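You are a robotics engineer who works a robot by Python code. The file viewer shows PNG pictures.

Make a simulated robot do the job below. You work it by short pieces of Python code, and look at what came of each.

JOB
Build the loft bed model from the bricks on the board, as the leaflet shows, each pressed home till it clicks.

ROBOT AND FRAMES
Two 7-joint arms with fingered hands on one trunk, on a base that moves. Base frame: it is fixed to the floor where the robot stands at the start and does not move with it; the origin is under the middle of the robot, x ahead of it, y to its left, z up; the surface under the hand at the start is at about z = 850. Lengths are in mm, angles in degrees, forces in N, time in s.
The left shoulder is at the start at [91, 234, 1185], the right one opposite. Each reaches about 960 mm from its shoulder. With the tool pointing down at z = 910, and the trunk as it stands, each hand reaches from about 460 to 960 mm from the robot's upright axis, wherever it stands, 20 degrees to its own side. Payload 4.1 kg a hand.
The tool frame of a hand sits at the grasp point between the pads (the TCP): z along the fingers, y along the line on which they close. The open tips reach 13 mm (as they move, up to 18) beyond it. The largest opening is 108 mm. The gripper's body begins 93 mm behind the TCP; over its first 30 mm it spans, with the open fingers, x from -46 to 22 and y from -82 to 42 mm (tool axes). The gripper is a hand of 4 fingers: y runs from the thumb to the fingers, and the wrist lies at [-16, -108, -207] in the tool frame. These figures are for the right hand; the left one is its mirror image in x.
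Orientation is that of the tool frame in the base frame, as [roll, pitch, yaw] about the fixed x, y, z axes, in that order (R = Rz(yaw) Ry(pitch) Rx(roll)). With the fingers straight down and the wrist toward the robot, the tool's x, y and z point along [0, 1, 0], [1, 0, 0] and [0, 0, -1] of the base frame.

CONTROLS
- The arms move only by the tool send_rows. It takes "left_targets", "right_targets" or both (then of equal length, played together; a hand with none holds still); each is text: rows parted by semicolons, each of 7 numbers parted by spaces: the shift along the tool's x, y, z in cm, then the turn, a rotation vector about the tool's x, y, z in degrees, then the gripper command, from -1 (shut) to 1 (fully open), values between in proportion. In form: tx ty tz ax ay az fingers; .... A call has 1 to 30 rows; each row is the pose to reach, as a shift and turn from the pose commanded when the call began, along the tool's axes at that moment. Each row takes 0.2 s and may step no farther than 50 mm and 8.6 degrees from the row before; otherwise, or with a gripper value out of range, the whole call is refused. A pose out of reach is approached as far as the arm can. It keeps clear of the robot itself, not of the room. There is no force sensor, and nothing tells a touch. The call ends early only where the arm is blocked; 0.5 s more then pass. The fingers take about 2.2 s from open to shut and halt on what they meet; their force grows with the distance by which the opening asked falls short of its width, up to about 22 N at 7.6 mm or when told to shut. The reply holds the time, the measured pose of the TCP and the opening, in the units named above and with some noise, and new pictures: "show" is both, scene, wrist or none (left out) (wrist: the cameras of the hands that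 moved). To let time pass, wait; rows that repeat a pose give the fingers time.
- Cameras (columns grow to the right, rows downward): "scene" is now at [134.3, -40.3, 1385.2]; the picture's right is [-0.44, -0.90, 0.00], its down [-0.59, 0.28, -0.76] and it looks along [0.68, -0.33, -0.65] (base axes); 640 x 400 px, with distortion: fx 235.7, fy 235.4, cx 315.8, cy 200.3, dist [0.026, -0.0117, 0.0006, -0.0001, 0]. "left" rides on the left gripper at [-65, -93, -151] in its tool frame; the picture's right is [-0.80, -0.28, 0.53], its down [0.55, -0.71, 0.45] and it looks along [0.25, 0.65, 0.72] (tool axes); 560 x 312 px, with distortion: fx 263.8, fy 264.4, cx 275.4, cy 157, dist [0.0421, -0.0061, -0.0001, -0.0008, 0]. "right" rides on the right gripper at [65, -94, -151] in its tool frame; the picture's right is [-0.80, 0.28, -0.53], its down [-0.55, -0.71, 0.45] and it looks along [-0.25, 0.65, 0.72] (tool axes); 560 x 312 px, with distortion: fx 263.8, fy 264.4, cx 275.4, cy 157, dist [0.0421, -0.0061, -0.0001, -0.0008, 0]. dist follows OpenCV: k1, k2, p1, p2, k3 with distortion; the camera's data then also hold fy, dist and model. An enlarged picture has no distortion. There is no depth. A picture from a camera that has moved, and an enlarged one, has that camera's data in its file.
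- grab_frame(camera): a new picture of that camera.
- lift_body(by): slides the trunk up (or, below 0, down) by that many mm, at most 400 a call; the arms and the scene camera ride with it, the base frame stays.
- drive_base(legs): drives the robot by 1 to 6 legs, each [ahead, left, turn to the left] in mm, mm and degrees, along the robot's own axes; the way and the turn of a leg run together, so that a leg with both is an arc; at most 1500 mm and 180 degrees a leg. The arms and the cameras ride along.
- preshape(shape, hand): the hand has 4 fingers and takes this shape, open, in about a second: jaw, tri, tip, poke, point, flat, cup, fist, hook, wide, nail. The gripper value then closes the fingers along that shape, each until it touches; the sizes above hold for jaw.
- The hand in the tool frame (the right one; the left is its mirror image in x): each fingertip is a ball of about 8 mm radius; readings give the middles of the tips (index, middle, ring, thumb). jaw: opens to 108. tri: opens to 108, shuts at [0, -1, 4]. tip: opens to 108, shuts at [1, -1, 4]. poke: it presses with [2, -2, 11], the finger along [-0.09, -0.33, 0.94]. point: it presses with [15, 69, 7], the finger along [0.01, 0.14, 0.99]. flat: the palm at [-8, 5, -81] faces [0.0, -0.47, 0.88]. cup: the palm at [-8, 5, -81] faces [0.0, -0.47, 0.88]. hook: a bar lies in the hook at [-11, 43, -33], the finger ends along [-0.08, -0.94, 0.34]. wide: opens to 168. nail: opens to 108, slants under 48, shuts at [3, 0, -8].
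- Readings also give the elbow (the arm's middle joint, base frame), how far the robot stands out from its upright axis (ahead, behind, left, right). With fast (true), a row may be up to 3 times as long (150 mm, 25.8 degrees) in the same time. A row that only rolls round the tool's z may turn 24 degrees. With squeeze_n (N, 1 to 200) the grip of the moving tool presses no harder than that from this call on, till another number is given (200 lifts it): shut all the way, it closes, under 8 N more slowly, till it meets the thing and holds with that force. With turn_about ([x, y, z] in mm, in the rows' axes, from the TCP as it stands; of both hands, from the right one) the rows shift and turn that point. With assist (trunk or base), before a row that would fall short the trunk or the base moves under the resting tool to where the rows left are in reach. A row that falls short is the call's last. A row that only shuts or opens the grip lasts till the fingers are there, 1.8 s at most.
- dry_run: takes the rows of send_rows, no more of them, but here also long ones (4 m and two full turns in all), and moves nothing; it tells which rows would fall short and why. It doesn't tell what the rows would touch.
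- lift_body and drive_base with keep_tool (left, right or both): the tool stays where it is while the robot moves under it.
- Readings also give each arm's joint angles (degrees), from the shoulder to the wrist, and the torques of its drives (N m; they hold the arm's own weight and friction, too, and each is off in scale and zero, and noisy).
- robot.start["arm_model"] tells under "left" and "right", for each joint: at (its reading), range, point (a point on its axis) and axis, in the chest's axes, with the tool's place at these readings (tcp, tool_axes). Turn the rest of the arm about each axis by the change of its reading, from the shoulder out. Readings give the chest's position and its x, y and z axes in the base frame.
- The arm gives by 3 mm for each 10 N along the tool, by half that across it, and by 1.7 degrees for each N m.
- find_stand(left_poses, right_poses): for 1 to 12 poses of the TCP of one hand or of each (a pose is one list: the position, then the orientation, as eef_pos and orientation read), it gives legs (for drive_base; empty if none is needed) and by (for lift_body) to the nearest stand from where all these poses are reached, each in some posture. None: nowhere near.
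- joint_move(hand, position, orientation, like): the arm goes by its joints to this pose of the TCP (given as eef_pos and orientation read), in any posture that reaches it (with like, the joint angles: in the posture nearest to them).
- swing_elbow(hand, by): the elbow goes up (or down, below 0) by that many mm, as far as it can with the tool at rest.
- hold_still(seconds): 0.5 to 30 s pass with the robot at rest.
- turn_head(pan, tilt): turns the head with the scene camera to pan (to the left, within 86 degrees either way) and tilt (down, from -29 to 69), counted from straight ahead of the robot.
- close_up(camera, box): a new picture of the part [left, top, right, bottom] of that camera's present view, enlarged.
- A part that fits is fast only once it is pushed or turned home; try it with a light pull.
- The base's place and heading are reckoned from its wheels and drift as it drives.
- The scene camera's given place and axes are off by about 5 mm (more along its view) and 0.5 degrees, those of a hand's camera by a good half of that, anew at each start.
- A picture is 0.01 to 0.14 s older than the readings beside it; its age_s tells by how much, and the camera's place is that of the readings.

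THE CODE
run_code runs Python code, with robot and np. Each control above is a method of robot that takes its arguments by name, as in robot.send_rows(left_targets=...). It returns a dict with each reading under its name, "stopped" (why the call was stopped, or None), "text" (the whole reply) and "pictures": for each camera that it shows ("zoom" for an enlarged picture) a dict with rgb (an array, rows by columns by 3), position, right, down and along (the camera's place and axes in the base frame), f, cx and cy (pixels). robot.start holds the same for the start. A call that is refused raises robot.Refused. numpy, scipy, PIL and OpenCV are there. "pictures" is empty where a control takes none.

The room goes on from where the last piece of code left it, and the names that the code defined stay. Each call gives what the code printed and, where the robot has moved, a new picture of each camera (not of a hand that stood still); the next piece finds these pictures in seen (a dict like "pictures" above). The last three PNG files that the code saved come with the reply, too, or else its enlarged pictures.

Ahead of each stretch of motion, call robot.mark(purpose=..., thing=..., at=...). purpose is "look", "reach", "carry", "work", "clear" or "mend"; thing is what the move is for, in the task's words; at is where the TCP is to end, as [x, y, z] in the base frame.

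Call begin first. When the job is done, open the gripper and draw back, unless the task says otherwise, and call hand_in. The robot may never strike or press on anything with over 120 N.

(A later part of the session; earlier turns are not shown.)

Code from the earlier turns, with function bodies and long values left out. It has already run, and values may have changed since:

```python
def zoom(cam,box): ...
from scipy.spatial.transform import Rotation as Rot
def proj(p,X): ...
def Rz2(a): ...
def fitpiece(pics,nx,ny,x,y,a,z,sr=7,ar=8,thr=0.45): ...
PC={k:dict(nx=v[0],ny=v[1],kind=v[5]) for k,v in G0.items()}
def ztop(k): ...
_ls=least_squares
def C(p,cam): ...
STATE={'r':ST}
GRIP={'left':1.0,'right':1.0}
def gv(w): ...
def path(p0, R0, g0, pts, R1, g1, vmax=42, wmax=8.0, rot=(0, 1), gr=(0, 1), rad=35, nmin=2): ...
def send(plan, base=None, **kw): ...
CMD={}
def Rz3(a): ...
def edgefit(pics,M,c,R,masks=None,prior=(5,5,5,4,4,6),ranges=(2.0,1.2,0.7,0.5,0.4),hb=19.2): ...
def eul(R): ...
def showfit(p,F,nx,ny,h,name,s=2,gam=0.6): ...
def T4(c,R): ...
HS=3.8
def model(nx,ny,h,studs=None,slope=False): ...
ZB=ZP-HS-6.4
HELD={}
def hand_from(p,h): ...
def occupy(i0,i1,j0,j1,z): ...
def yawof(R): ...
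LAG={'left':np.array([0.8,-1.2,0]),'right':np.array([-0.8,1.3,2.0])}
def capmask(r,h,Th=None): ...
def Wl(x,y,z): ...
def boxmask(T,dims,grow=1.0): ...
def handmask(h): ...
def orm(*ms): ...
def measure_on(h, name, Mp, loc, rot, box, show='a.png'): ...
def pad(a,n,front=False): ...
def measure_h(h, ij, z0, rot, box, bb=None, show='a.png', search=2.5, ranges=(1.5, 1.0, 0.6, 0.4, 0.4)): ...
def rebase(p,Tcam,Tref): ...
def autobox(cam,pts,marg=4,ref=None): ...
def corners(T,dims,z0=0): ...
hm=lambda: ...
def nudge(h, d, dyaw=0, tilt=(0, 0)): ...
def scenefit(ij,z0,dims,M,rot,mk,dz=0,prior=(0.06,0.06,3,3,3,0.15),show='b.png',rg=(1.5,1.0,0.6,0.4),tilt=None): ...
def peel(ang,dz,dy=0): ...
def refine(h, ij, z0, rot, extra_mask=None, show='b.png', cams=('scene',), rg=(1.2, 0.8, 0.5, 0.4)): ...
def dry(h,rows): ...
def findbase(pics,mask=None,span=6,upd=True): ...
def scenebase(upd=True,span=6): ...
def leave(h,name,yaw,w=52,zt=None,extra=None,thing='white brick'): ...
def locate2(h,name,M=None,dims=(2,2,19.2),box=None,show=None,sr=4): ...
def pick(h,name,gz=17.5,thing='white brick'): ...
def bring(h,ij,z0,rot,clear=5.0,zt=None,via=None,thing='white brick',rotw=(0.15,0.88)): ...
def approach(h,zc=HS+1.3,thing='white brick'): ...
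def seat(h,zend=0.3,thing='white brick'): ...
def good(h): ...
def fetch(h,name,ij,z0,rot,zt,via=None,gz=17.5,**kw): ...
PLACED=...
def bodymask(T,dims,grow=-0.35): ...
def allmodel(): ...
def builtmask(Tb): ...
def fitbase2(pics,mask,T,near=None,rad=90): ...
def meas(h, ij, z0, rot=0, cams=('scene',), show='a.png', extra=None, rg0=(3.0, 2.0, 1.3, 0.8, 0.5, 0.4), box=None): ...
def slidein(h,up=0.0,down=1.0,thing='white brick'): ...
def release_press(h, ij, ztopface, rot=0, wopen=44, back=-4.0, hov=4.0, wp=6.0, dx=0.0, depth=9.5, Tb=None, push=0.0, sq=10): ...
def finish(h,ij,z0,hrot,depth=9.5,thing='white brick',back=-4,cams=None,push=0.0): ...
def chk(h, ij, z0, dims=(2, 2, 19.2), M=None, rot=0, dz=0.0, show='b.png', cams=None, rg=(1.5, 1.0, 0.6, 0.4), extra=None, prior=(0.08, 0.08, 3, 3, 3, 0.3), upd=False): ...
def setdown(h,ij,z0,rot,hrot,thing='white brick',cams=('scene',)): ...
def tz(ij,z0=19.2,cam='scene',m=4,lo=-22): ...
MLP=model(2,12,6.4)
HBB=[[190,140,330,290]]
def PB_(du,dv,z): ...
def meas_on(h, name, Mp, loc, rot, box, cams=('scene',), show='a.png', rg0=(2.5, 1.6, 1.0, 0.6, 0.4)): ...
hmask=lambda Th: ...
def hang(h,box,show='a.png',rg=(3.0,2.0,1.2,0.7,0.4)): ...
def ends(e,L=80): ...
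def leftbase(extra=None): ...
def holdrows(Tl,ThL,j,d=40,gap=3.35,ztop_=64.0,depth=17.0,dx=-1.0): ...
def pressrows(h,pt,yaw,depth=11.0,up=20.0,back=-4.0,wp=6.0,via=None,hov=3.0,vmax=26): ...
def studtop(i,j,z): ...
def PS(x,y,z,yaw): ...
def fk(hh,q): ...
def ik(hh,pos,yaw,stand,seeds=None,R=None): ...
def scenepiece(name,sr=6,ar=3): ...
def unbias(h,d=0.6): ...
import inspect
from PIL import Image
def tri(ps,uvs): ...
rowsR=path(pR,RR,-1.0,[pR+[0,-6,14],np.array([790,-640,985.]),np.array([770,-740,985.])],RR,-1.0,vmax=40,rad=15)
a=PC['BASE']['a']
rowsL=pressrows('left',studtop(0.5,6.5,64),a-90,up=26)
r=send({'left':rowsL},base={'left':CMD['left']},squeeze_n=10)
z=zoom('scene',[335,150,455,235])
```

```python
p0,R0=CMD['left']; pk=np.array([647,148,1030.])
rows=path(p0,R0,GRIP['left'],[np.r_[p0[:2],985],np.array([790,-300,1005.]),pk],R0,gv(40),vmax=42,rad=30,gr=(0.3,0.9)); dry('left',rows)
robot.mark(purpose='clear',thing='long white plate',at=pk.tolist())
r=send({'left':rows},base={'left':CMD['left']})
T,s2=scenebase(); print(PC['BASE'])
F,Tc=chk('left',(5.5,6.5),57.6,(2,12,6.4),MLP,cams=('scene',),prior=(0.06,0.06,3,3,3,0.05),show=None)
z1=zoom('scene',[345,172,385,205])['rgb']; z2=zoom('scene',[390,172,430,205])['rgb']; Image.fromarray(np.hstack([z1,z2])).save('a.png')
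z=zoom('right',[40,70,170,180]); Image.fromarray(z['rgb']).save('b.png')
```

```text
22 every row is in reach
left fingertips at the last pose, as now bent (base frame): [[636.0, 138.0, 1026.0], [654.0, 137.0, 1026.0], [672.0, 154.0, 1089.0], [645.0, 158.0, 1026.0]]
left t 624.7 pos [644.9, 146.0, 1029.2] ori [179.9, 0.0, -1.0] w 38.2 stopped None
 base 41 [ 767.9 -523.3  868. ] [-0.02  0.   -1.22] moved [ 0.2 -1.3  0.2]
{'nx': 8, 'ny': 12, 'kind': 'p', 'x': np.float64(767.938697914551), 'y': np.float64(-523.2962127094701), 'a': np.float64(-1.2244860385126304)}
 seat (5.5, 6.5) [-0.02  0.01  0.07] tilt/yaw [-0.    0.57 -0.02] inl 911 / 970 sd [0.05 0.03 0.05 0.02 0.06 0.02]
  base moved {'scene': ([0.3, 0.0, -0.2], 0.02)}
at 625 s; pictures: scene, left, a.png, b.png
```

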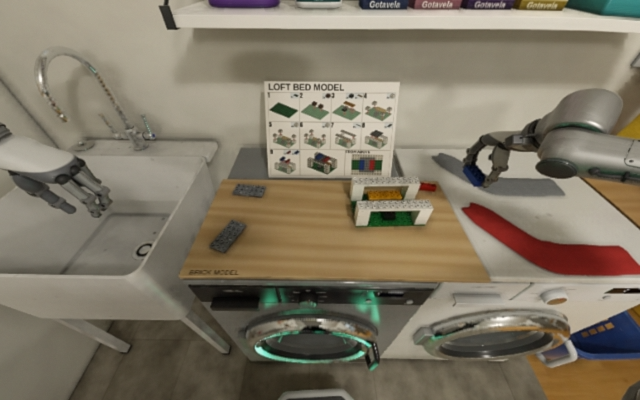

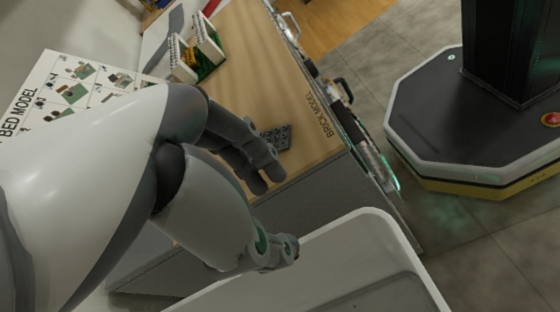

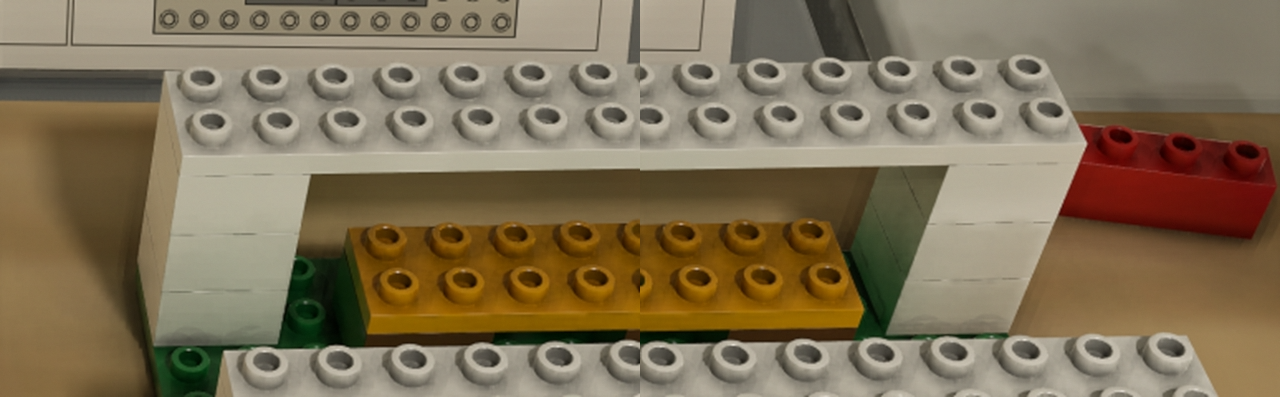

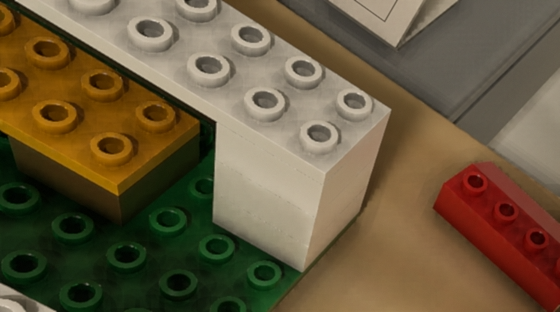

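```python
occupy(0,11,6,7,64); PLACED.append(((5.5,6.5),57.6,(2,12,6.4),0))
print(PLACED[-3:])
pg1=scenepiece('GP1'); pg2=scenepiece('GP2'); print(PC['GP1'],PC['GP2'],PC['RED'])
z1=zoom('scene',[345,147,400,180])['rgb']; z2=zoom('scene',[265,147,350,180])['rgb']; z3=zoom('scene',[330,118,400,150])['rgb']
print(z1.shape,z2.shape,z3.shape)
Image.fromarray(z1).resize((1280,int(1280*z1.shape[0]/z1.shape[1])),Image.LANCZOS).save('a.png')
Image.fromarray(np.vstack([z2,z3])).resize((1280,2*(z2.shape[0]+z3.shape[0])),Image.LANCZOS).save('b.png')
```

```text
[((0.5, 0.5), 38.4, (2, 2, 19.2), 0), ((5.5, 0.5), 57.6, (2, 12, 6.4), 0), ((5.5, 6.5), 57.6, (2, 12, 6.4), 0)]
GP1 [-0.03  0.24  0.03 18.    0.02]
GP2 [ 0.12  0.17 -0.01 18.    0.04]
{'nx': 3, 'ny': 6, 'kind': 'p', 'x': np.float64(866.3658535599432), 'y': np.float64(-112.63455160916425), 'a': np.float64(-10.918342336008674)} {'nx': 6, 'ny': 3, 'kind': 'p', 'x': np.float64(691.7786247712919), 'y': np.float64(-84.04758978835562), 'a': np.float64(-25.38558532644209)} {'nx': 1, 'ny': 4, 'kind': 'b', 'x': np.float64(852.1594727301921), 'y': np.float64(-669.7740223418997), 'a': np.float64(-13.46331289476473)}
(397, 640, 3) (397, 640, 3) (397, 640, 3)
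at 625 s; pictures: a.png, b.png
```

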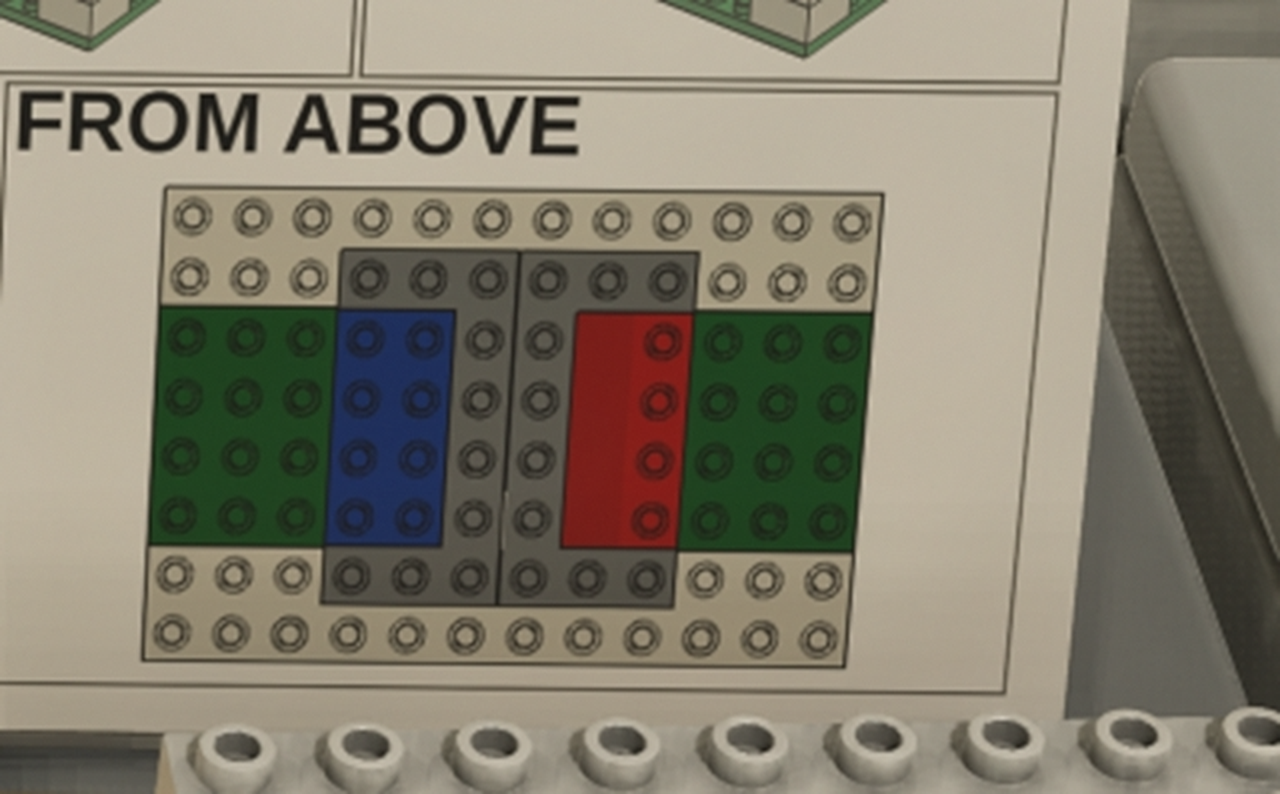

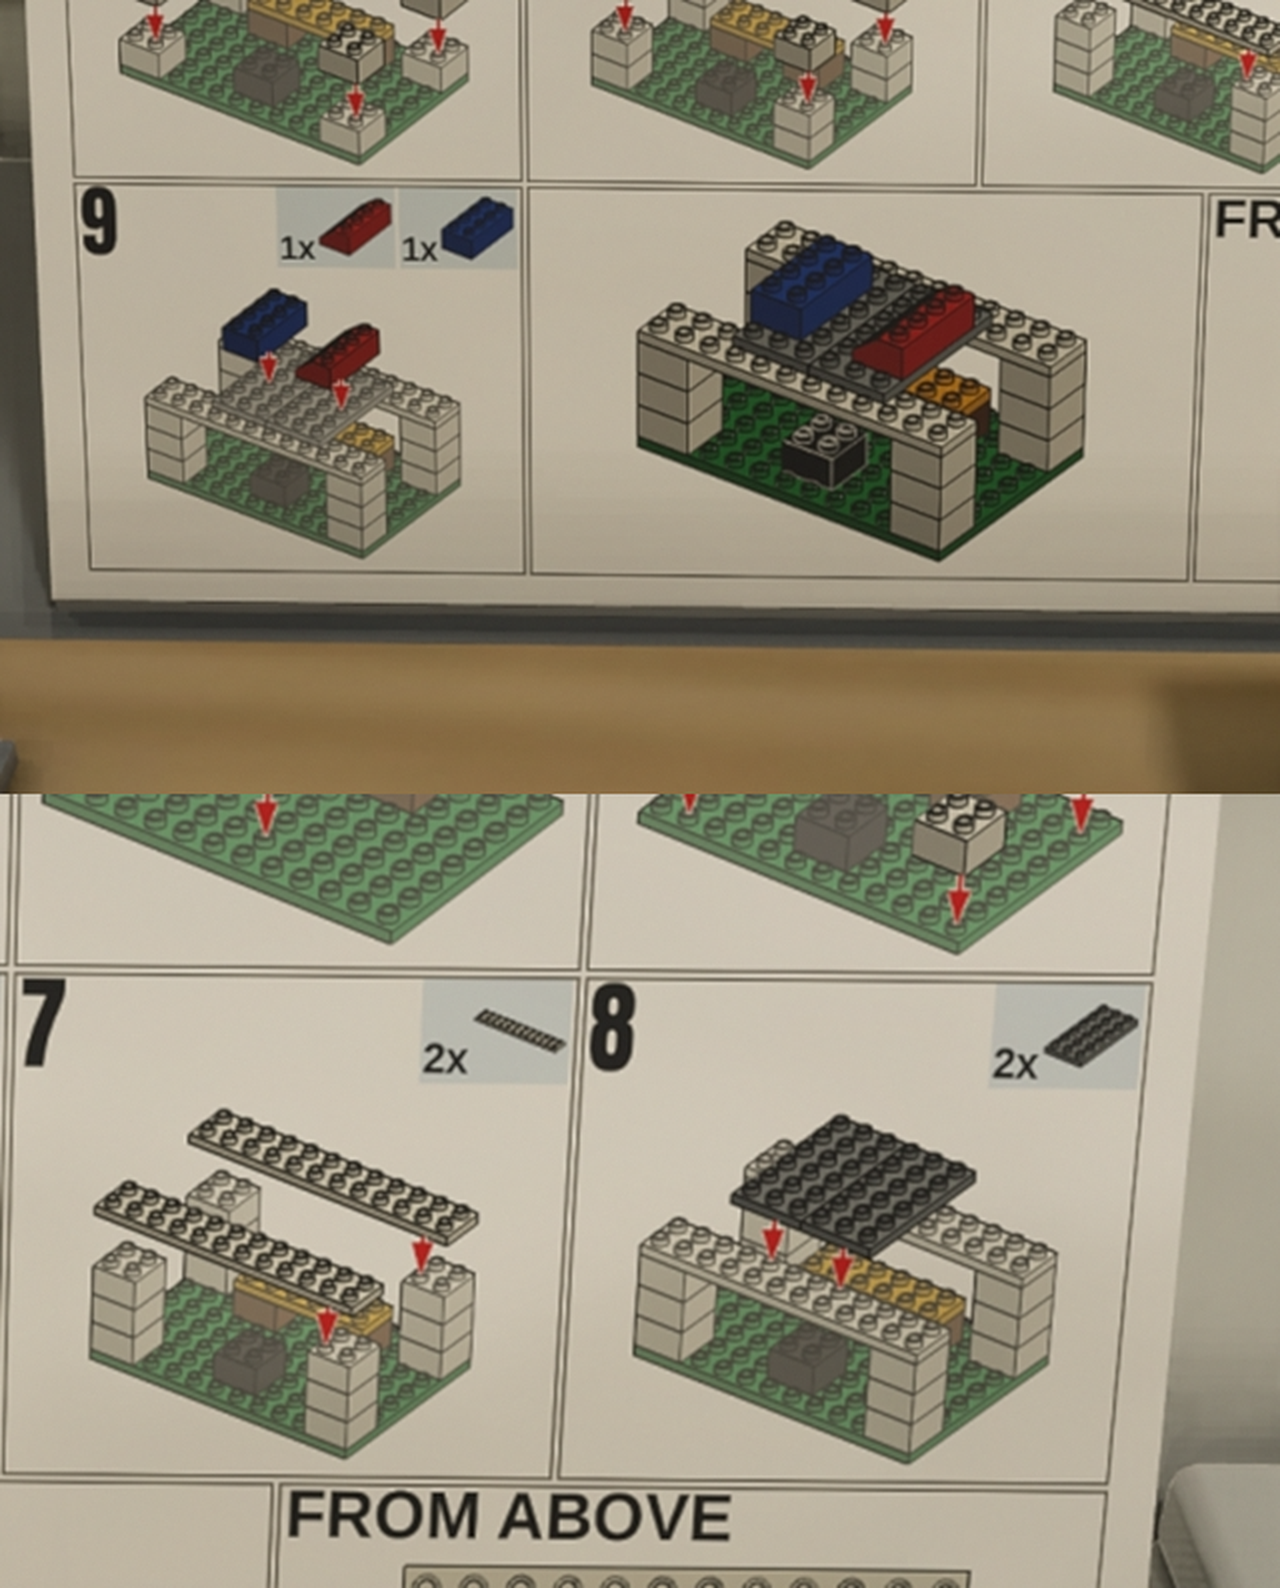

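```python
MR=model(4,2,19.2,studs=[(-24,-8),(-8,-8),(8,-8),(24,-8)],slope=True)
zr=C(zoom('right',[150,115,235,190]),'right')
P=PC['RED']; f=fitpiece([zr],1,4,P['x'],P['y'],P['a'],ztop('RED'),sr=6,ar=4); print(f['x'],f['y'],f['a'],f['n'],f['rms'])
c=np.r_[np.array([f['x'],f['y']])+Rz2(f['a'])@[8,0],ZB]
F=edgefit([zr],MR,c,Rz3(f['a']-90),None,prior=(5,5,1.5,0.3,0.3,5),ranges=(1.5,1.0,0.6,0.4)); print(F['c']-[0,0,ZB],eul(F['R']),F['inl'],F['n'])
showfit(zr,F,4,2,19.2,'a.png'); FRED=F
h='right'; P=PC['GP1']; TP=T4([P['x'],P['y'],ZB],Rz3(P['a']))
Td=TP@T4([-8,0,6.4+HS+5],Rz3(90)); Tc=Td@np.linalg.inv(HELD[h]['T']); p1,R1=Tc[:3,3]-LAG[h],Tc[:3,:3]; print(p1,yawof(R1))
p0,R0=CMD[h]
rows=path(p0,R0,-1.0,[np.array([800,-420,985.]),np.r_[p1[:2]+[-6,-25],950],p1],R1,-1.0,vmax=42,rad=45,rot=(0.1,0.85)); dry(h,rows)
print([r_[0].round(0).tolist() for r_ in rows])
```

```text
847.7406937193076 -670.6648845164647 -13.676241705860765 4 0.09200088994809312
[ 857.34 -672.63   -2.53] [  -0.12   -0.14 -103.8 ] 243 244
[ 859.81 -112.42  891.9 ] 78.21297430628154
23 every row is in reach
right fingertips at the last pose, as now bent (base frame): [[856.0, -75.0, 889.0], [874.0, -79.0, 889.0], [882.0, -123.0, 964.0], [854.0, -150.0, 890.0]]
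[[770.0, -736.0, 985.0], [771.0, -726.0, 985.0], [773.0, -711.0, 985.0], [775.0, -689.0, 985.0], [777.0, -662.0, 985.0], [780.0, -630.0, 985.0], [784.0, -591.0, 985.0], [788.0, -550.0, 985.0], [792.0, -509.0, 985.0], [795.0, -469.0, 985.0], [800.0, -428.0, 984.0], [806.0, -388.0, 981.0], [814.0, -348.0, 976.0], [821.0, -308.0, 971.0], [829.0, -268.0, 966.0], [837.0, -228.0, 961.0], [844.0, -190.0, 957.0], [850.0, -158.0, 950.0], [854.0, -136.0, 937.0], [857.0, -124.0, 919.0], [858.0, -118.0, 905.0], [859.0, -114.0, 896.0], [860.0, -112.0, 892.0]]
at 625 s; pictures: scene, a.png
```

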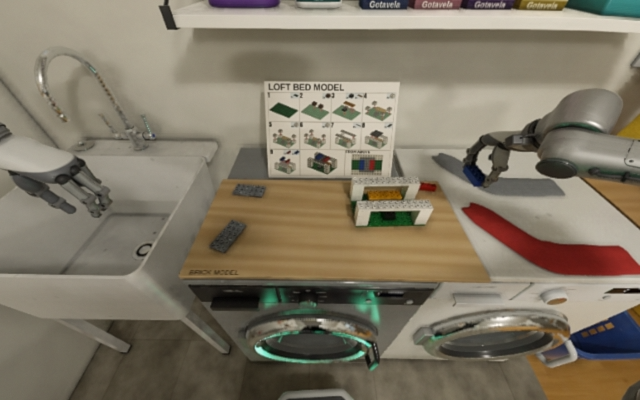

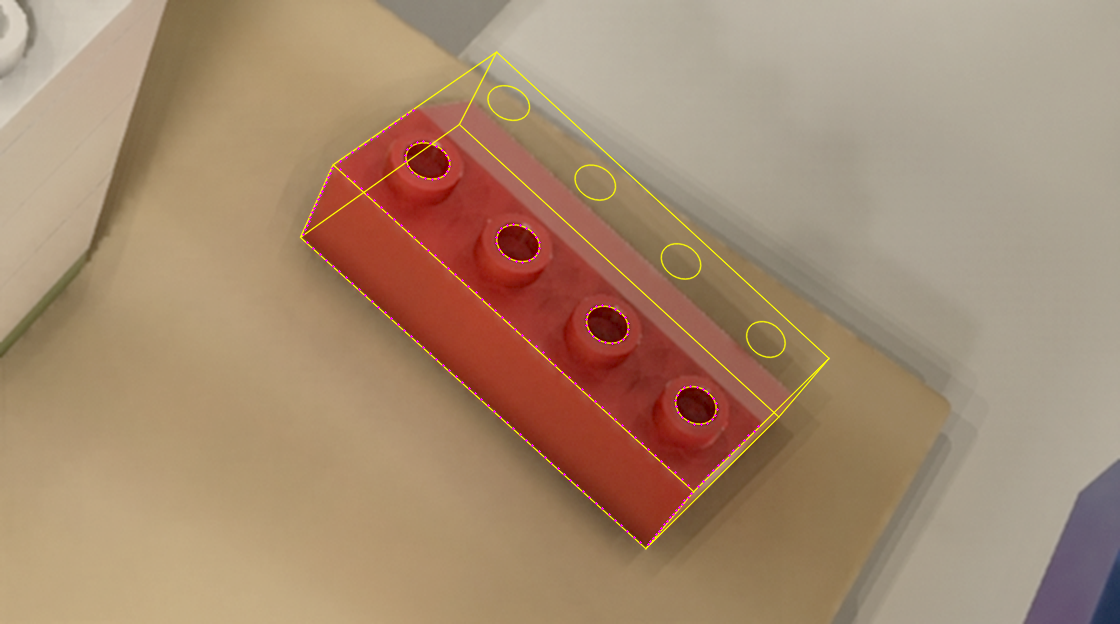

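```python
robot.mark(purpose='carry',thing='blue brick',at=(p1+LAG[h]).tolist())
r=send({h:rows},base={h:CMD[h]}); rfree=r
M36=model(3,6,6.4)
e=meas_on(h,'GP1',M36,(-8,0),90,HBB)
```

```text
right t 630.3 pos [858.2, -112.7, 892.1] ori [179.6, 1.0, 168.2] w 53.3 stopped None
 off [ 0.25 -2.08  8.23] tilt/yaw [-0.43 -0.49 -0.45] (own [1.1 0.  5.5] (349, 359) ) inl 643 / 766 [373, 393] plate [(425, 462), (588, 650)] [ 865.6 -111.5    1.2] [ -0.2  -0.6 -10.9] slip [-0.43 -0.09  0.07] inhand [ 0.2  0.4 17.7] lag [-1.4  1.7  0.2]
at 630 s; pictures: scene, right, a.png, b.png
```

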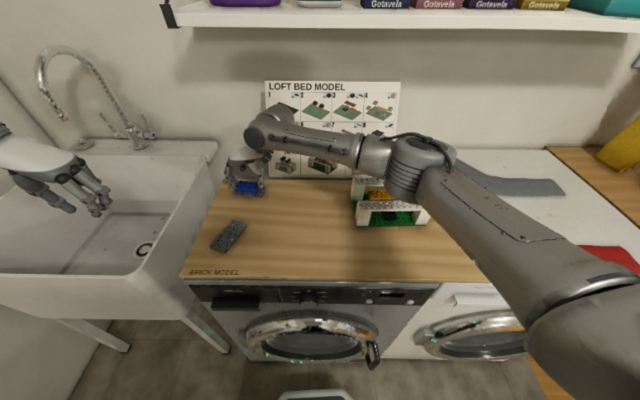

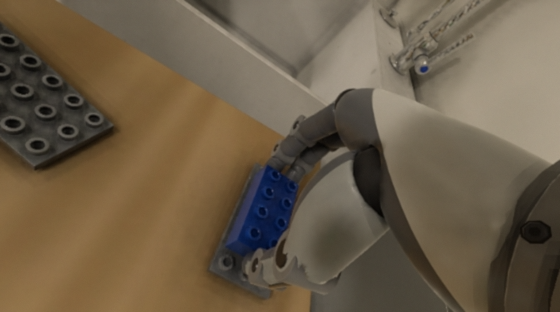

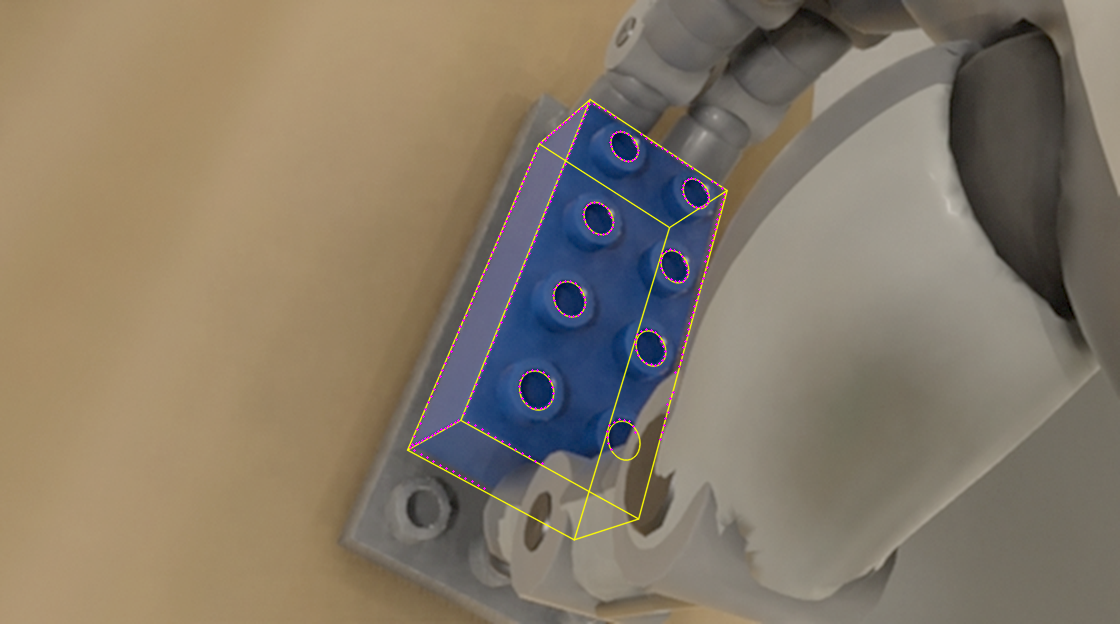

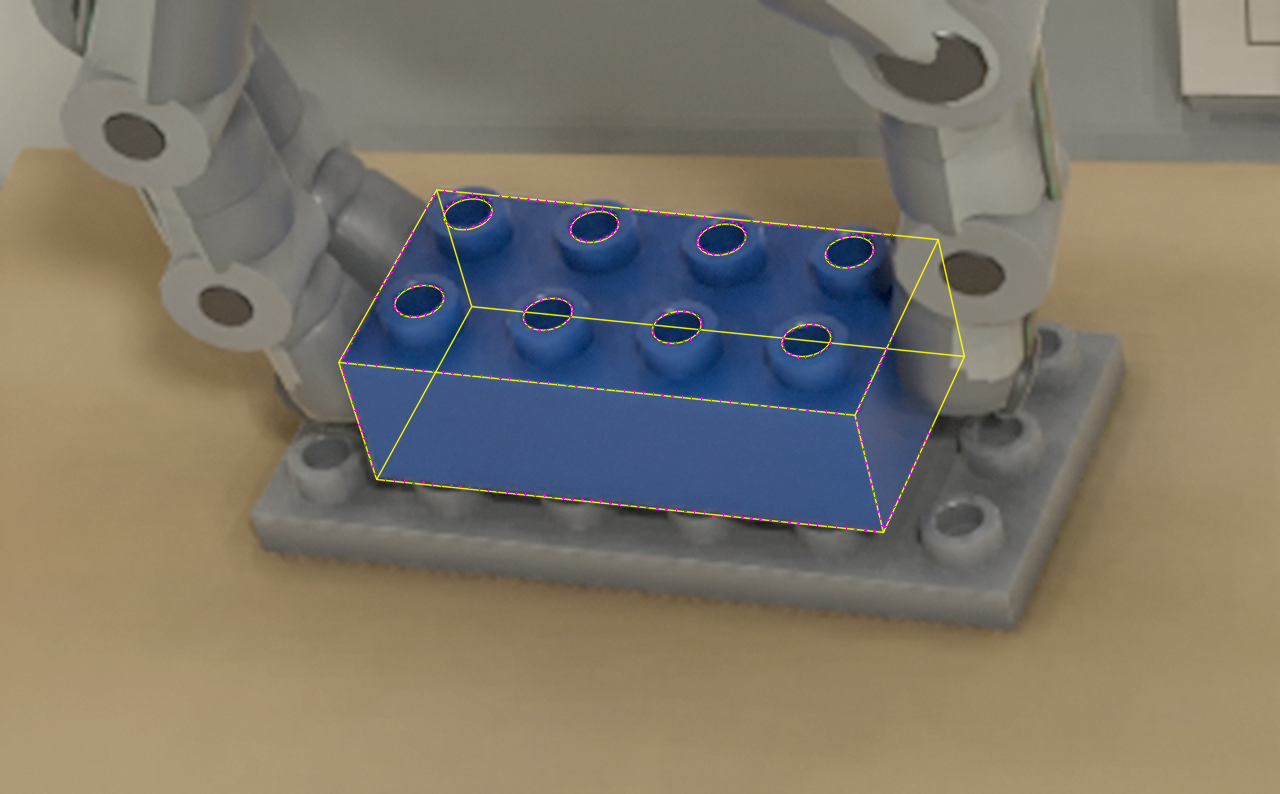

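```python
def bundle(objs,cams,rounds=((1.5,1.0,0.6,0.4),(0.5,0.4)),cprior=(4,4,4,0.6,0.6,0.6),verbose=True):
    # objs: [dict(M,T,hb,mask(Ts)->mask,prior)], cams: [[pics]] (first camera is the reference); returns poses
    Ts=[o['T'].copy() for o in objs]; Dc=[np.eye(4) for _ in cams]; piv=np.mean([T[:3,3] for T in Ts],0); T00=[T.copy() for T in Ts]; x=np.zeros(6*len(objs)+6*(len(cams)-1))
    def mk(v,p): R=Rot.from_rotvec(np.radians(v[3:])).as_matrix(); return T4(p+v[:3]-R@p,R)
    def unpack(x):
        return [mk(x[6*i:6*i+6],T00[i][:3,3])@T00[i] for i in range(len(objs))],[np.eye(4)]+[mk(x[6*(len(objs)+k):6*(len(objs)+k)+6],piv) for k in range(len(cams)-1)]
    for rg in rounds:
        obs=[]
        for i,o in enumerate(objs):
            for k,pp in enumerate(cams):
                Tk=[Dc[k]@T for T in Ts]; m=o['mask'](Tk)
                try: F=edgefit(pp,o['M'],Tk[i][:3,3],Tk[i][:3,:3],[m]*len(pp),ranges=rg,hb=o['hb'],prior=(2,2,2,1,1,1))
                except Exception as e: continue
                obs+=[(i,k)+d for d in F['data'] if len(d[1])]
        pr=np.concatenate([o.get('prior',(5,5,5,3,3,3)) for o in objs]+[cprior]*(len(cams)-1))
        def res(x):
            Tt,D=unpack(x); out=[]
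            for i,k,p,idx,q,nu,ppm,w in obs:
                T=D[k]@Tt[i]; out.append(((proj(p,objs[i]['M'][idx,:3]@T[:3,:3].T+T[:3,3])-q)*nu).sum(1)/ppm)
            return out
        def f(x): return np.concatenate([o_[7]*np.sign(e)*np.sqrt(np.log1p((e/0.1)**2))*0.6 for e,o_ in zip(res(x),obs)]+[x/pr])
        s=_ls(f,x,max_nfev=30); x=s.x; Ts,Dc=unpack(x)
    E=res(x); st={}
    for e,o_ in zip(E,obs): a_=st.setdefault((o_[0],o_[1]),[0,0]); a_[0]+=int((abs(e)<0.15).sum()); a_[1]+=len(e)
    cov=np.linalg.inv(s.jac.T@s.jac); A=np.zeros((6,len(x))); A[:,:6]=np.eye(6); A[:,6:12]=-np.eye(6); sd=np.sqrt(np.diag(A@cov@A.T))
    if verbose: print('  bundle',st,'cam shift',[ (D[:3,:3]@piv+D[:3,3]-piv).round(1).tolist() for D in Dc[1:]],'sd',sd.round(2))
    return Ts,Dc
def show2(p,items,fn):
    im=Image.fromarray(p['rgb']).resize((p['rgb'].shape[1]*2,p['rgb'].shape[0]*2),Image.LANCZOS); from PIL import ImageDraw; d=ImageDraw.Draw(im)
    for (M,T),col in zip(items,['yellow','cyan','magenta']):
        W=M[:,:3]@T[:3,:3].T+T[:3,3]; v=p['position']-W; vis=(((M[:,6:9]@T[:3,:3].T)*v).sum(1)>0)|(((M[:,9:12]@T[:3,:3].T)*v).sum(1)>0)
        for u,v_ in (proj(p,W[vis])+0.5)*2-0.5: d.ellipse([u-0.7,v_-0.7,u+0.7,v_+0.7],fill=col)
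    im.save(fn)
def meas_on2(h,name,Mp,loc,rot,box,cams=('scene',),T0=None,rounds=((1.5,1.0,0.6,0.4),(0.5,0.4))):
    H=HELD[h]; P=PC[name]; r=STATE['r']; dP=(P['nx'],P['ny'],6.4); TP=T4([P['x'],P['y'],ZB],Rz3(P['a']))
    ps=[C(zoom(h,b),h) for b in box]; Th=hand_from(ps[0],h); T0=Th@H['T']
    ref=C(robot.grab_frame(camera=h)['pictures'][h],h); G=[ps+[C(zoom(h,autobox(h,corners(TP,dP),4,ref)),h)]]
    for cam in cams:
        ref=C(robot.grab_frame(camera=cam)['pictures'][cam],cam)
        G.append([C(zoom(cam,autobox(cam,np.vstack([corners(TP,dP),corners(T0,H['dims'])]),2,ref)),cam)])
    mk=capmask(r,h,Th); F=edgefit(ps,H['M'],T0[:3,3],T0[:3,:3],[mk]*len(ps),ranges=(2.5,1.6,1.0,0.6,0.4),hb=H['dims'][2]); Tp=T4(F['c'],F['R'])
    objs=[dict(M=H['M'],T=Tp,hb=H['dims'][2],mask=lambda Tk:mk),dict(M=Mp,T=TP,hb=6.4,mask=lambda Tk:orm(mk,boxmask(Tk[0],H['dims'])),prior=(3,3,2,0.5,0.5,2))]
    (Tj,Tl),Dc=bundle(objs,G,rounds)
    Tn=np.linalg.inv(Th)@Tp; slip=Tn[:3,3]-H['T'][:3,3]; H['T']=Tn
    Ei=np.linalg.inv(Tl@T4(np.r_[loc,6.4],np.eye(3))); E=Ei@Tj; err=np.r_[E[:3,3],eul(E[:3,:3]@Rz3(-rot))]
    P.update(x=Tl[0,3],y=Tl[1,3],a=eul(Tl[:3,:3])[2])
    print(' off',err[:3].round(2),'tilt/yaw',err[3:].round(2),'plate',(Tl[:3,3]-[0,0,ZB]).round(1),eul(Tl[:3,:3]).round(1),'slip',slip.round(2),'inhand',Tn[:3,3].round(1),'lag',(Th[:3,3]-CMD[h][0]).round(1))
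    show2(G[0][-1],[(H['M'],Tj),(Mp,Tl)],'a.png'); show2(G[-1][0],[(H['M'],Dc[-1]@Tj),(Mp,Dc[-1]@Tl)],'b.png')
    H.update(Tp=Tj,Td=Tl@T4(np.r_[loc,6.4],Rz3(rot)),err=err,Tb=Tl,F=F,ps=ps,Th=Th,slip=slip,Tl=Tl); return err
e=meas_on2(h,'GP1',M36,(-8,0),90,HBB,rounds=((2.5,1.5,1.0,0.6,0.4),(0.8,0.5,0.4)))
e=meas_on2(h,'GP1',M36,(-8,0),90,HBB)
```

```text
bundle {(0, 0): [698, 718], (0, 1): [356, 385], (1, 0): [375, 480], (1, 1): [292, 337]} cam shift [[1.3, -2.8, 0.2]] sd [0.04 0.05 0.09 0.08 0.13 0.04]
 off [ 0.43 -2.08  8.  ] tilt/yaw [-0.04 -0.41 -0.24] plate [ 866.7 -109.4   -1.5] [  0.2  -0.4 -10.7] slip [-0.    0.01  0.  ] inhand [ 0.2  0.4 17.7] lag [-1.4  1.7  0.2]
  bundle {(0, 0): [695, 720], (0, 1): [180, 233], (1, 0): [413, 479], (1, 1): [214, 262]} cam shift [[3.1, 0.5, -1.3]] sd [0.04 0.05 0.1  0.09 0.14 0.05]
 off [ 0.49 -2.18  7.79] tilt/yaw [-0.03 -0.14 -0.24] plate [ 866.7 -109.3   -1.1] [  0.1  -0.6 -10.7] slip [-0.   -0.   -0.01] inhand [ 0.2  0.4 17.7] lag [-1.4  1.7  0.2]
at 630 s; pictures: a.png, b.png
```

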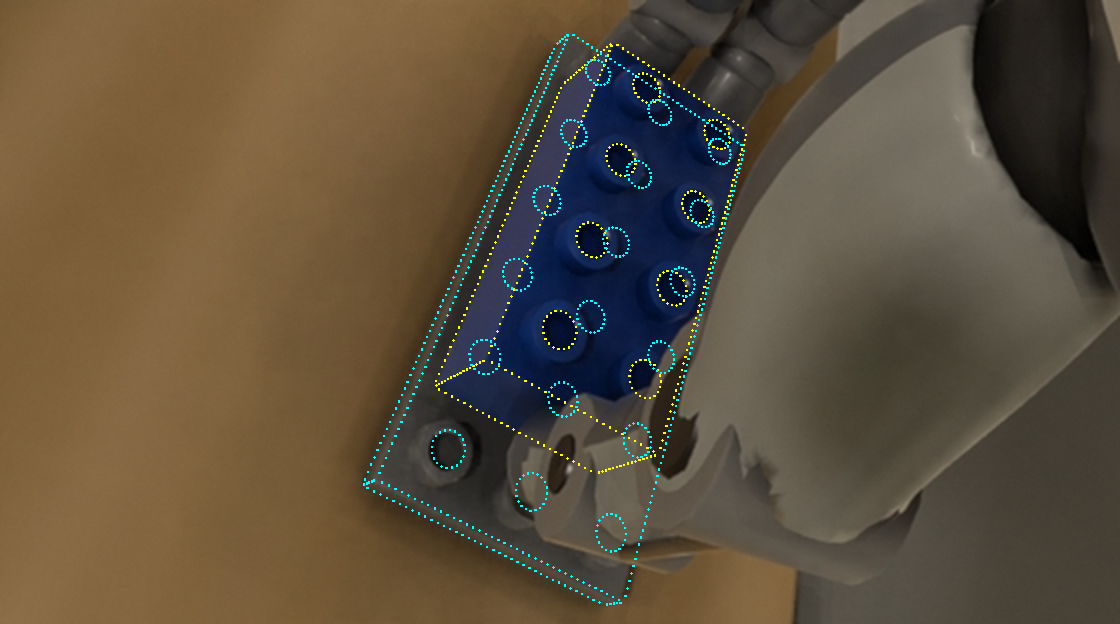

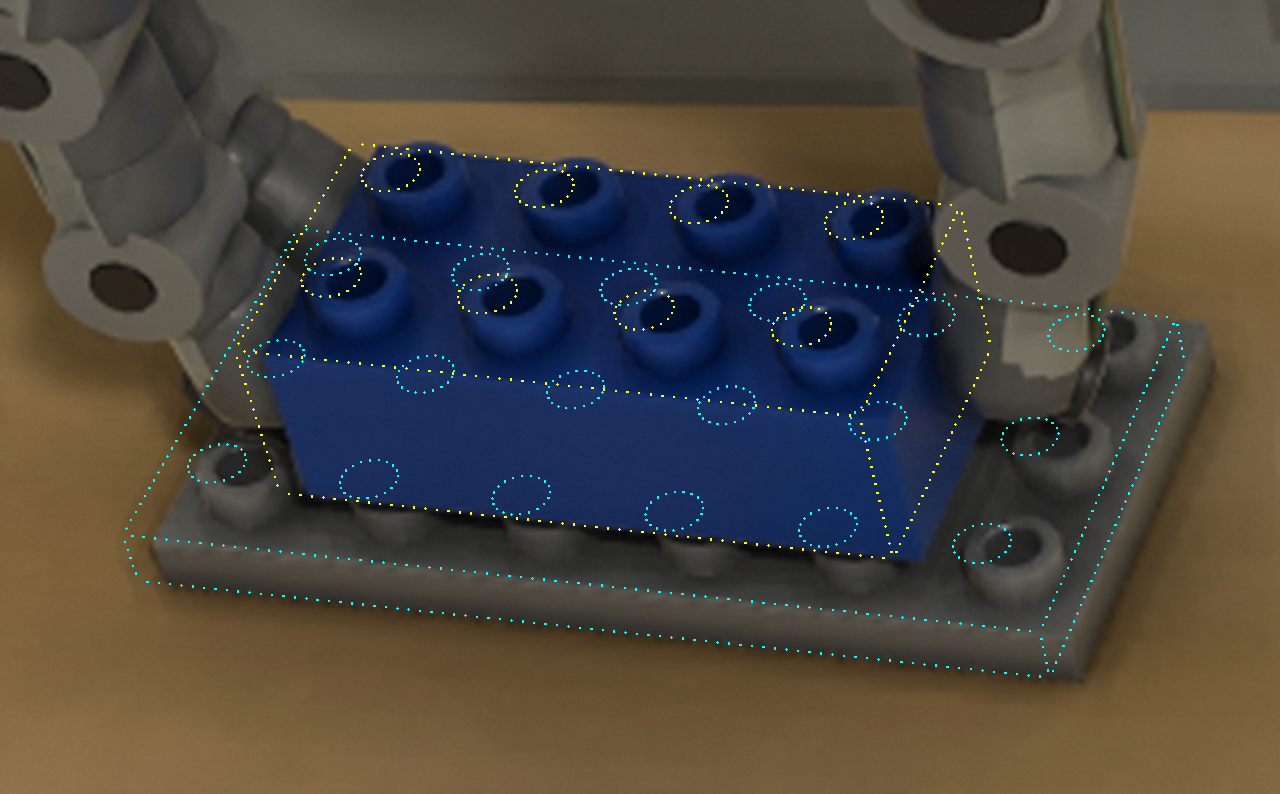

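```python
src=inspect.getsource(bundle)
src=src.replace("    def mk(v,p):","""    for k in range(1,len(cams)):
        o=objs[init]; best=None; p=cams[k][0]
        for du,dv in ((0,0),(3,0),(-3,0),(0,3),(0,-3)):
            c=Ts[init][:3,3]+du*p['right']+dv*p['down']
            try: F=edgefit(cams[k],o['M'],c,Ts[init][:3,:3],[o['mask'](Ts)]*len(cams[k]),ranges=(2.5,1.5,0.8,0.4),hb=o['hb'],prior=(3,3,3,0.5,0.5,0.5))
            except Exception: continue
            if best is None or F['inl']>best['inl']: best=F
        d=best['c']-Ts[init][:3,3]; v=Ts[init][:3,3]-p['position']; v/=np.linalg.norm(v); d-=v*(d@v); Dc[k]=T4(d,np.eye(3)); x[6*(len(objs)+k-1):6*(len(objs)+k-1)+3]=d
    def mk(v,p):""").replace("verbose=True)","verbose=True,init=0)")
BSRC=src; exec(src)
e=meas_on2(h,'GP1',M36,(-8,0),90,HBB)
```

```text
bundle {(0, 0): [700, 718], (0, 1): [354, 384], (1, 0): [410, 479], (1, 1): [297, 335]} cam shift [[1.2, -2.8, 0.2]] sd [0.04 0.05 0.09 0.08 0.13 0.04]
 off [ 0.43 -2.1   8.  ] tilt/yaw [-0.06 -0.26 -0.23] plate [ 866.7 -109.3   -1.4] [  0.2  -0.5 -10.7] slip [-0.01  0.01  0.02] inhand [ 0.2  0.5 17.7] lag [-1.4  1.7  0.2]
at 630 s; pictures: a.png, b.png
```

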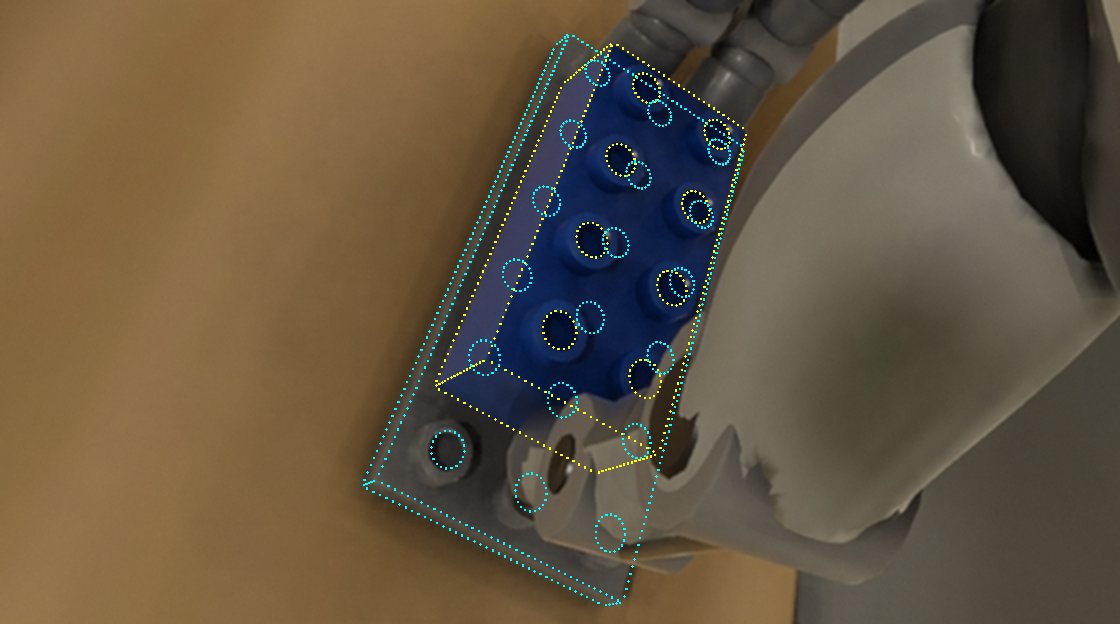

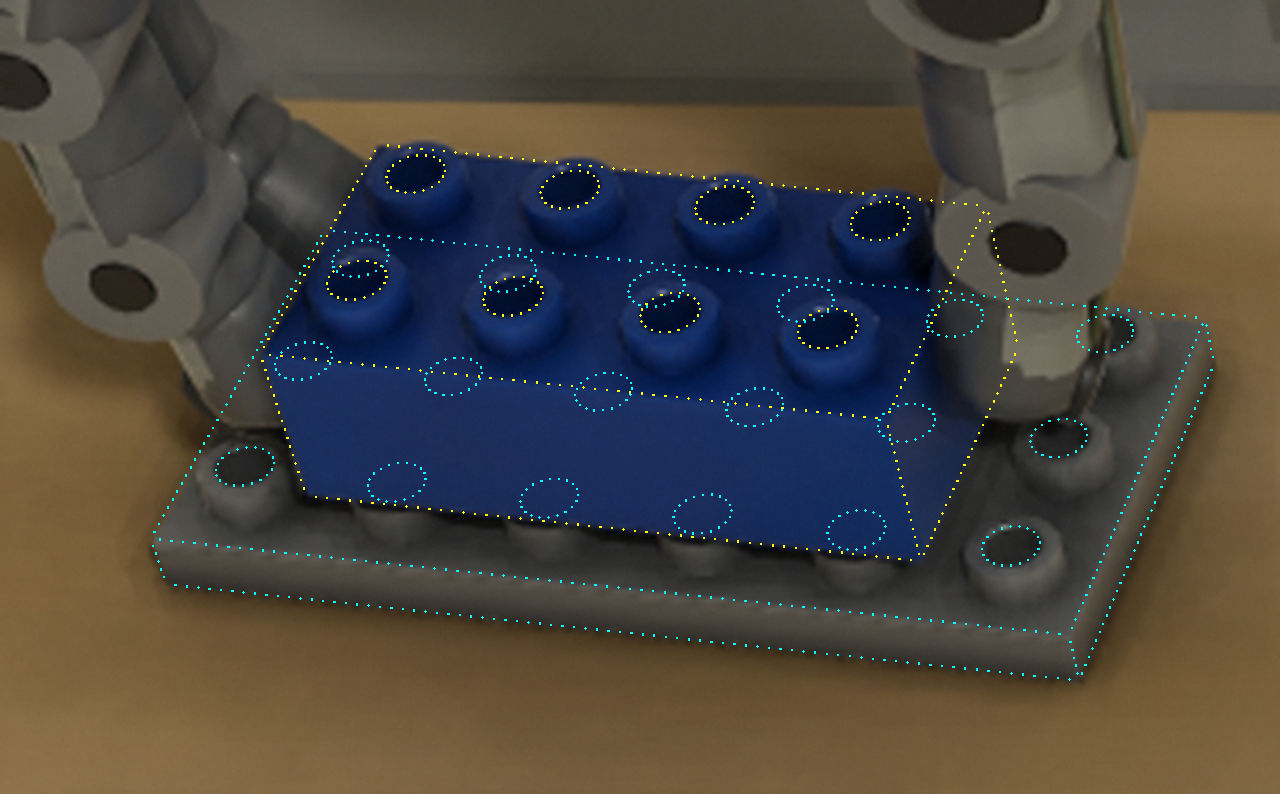

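```python
TH='blue brick'
r=approach(h,HS+1.2,TH); rfree=r
e=meas_on2(h,'GP1',M36,(-8,0),90,HBB)
```

```text
right t 631.0 pos [857.9, -110.1, 889.6] ori [179.7, 0.3, 168.2] w 53.3 stopped None
  bundle {(0, 0): [696, 720], (0, 1): [354, 378], (1, 0): [194, 232], (1, 1): [293, 318]} cam shift [[1.5, -1.9, -0.3]] sd [0.05 0.05 0.11 0.08 0.13 0.05]
 off [-2.74 -1.27  7.74] tilt/yaw [-0.42 -0.   -0.33] plate [ 868.1 -109.7   -2.6] [  0.2  -0.4 -10.8] slip [ 0.01 -0.14 -0.26] inhand [ 0.2  0.3 17.5] lag [-2.7  1.   1.3]
at 631 s; pictures: scene, a.png, b.png
```

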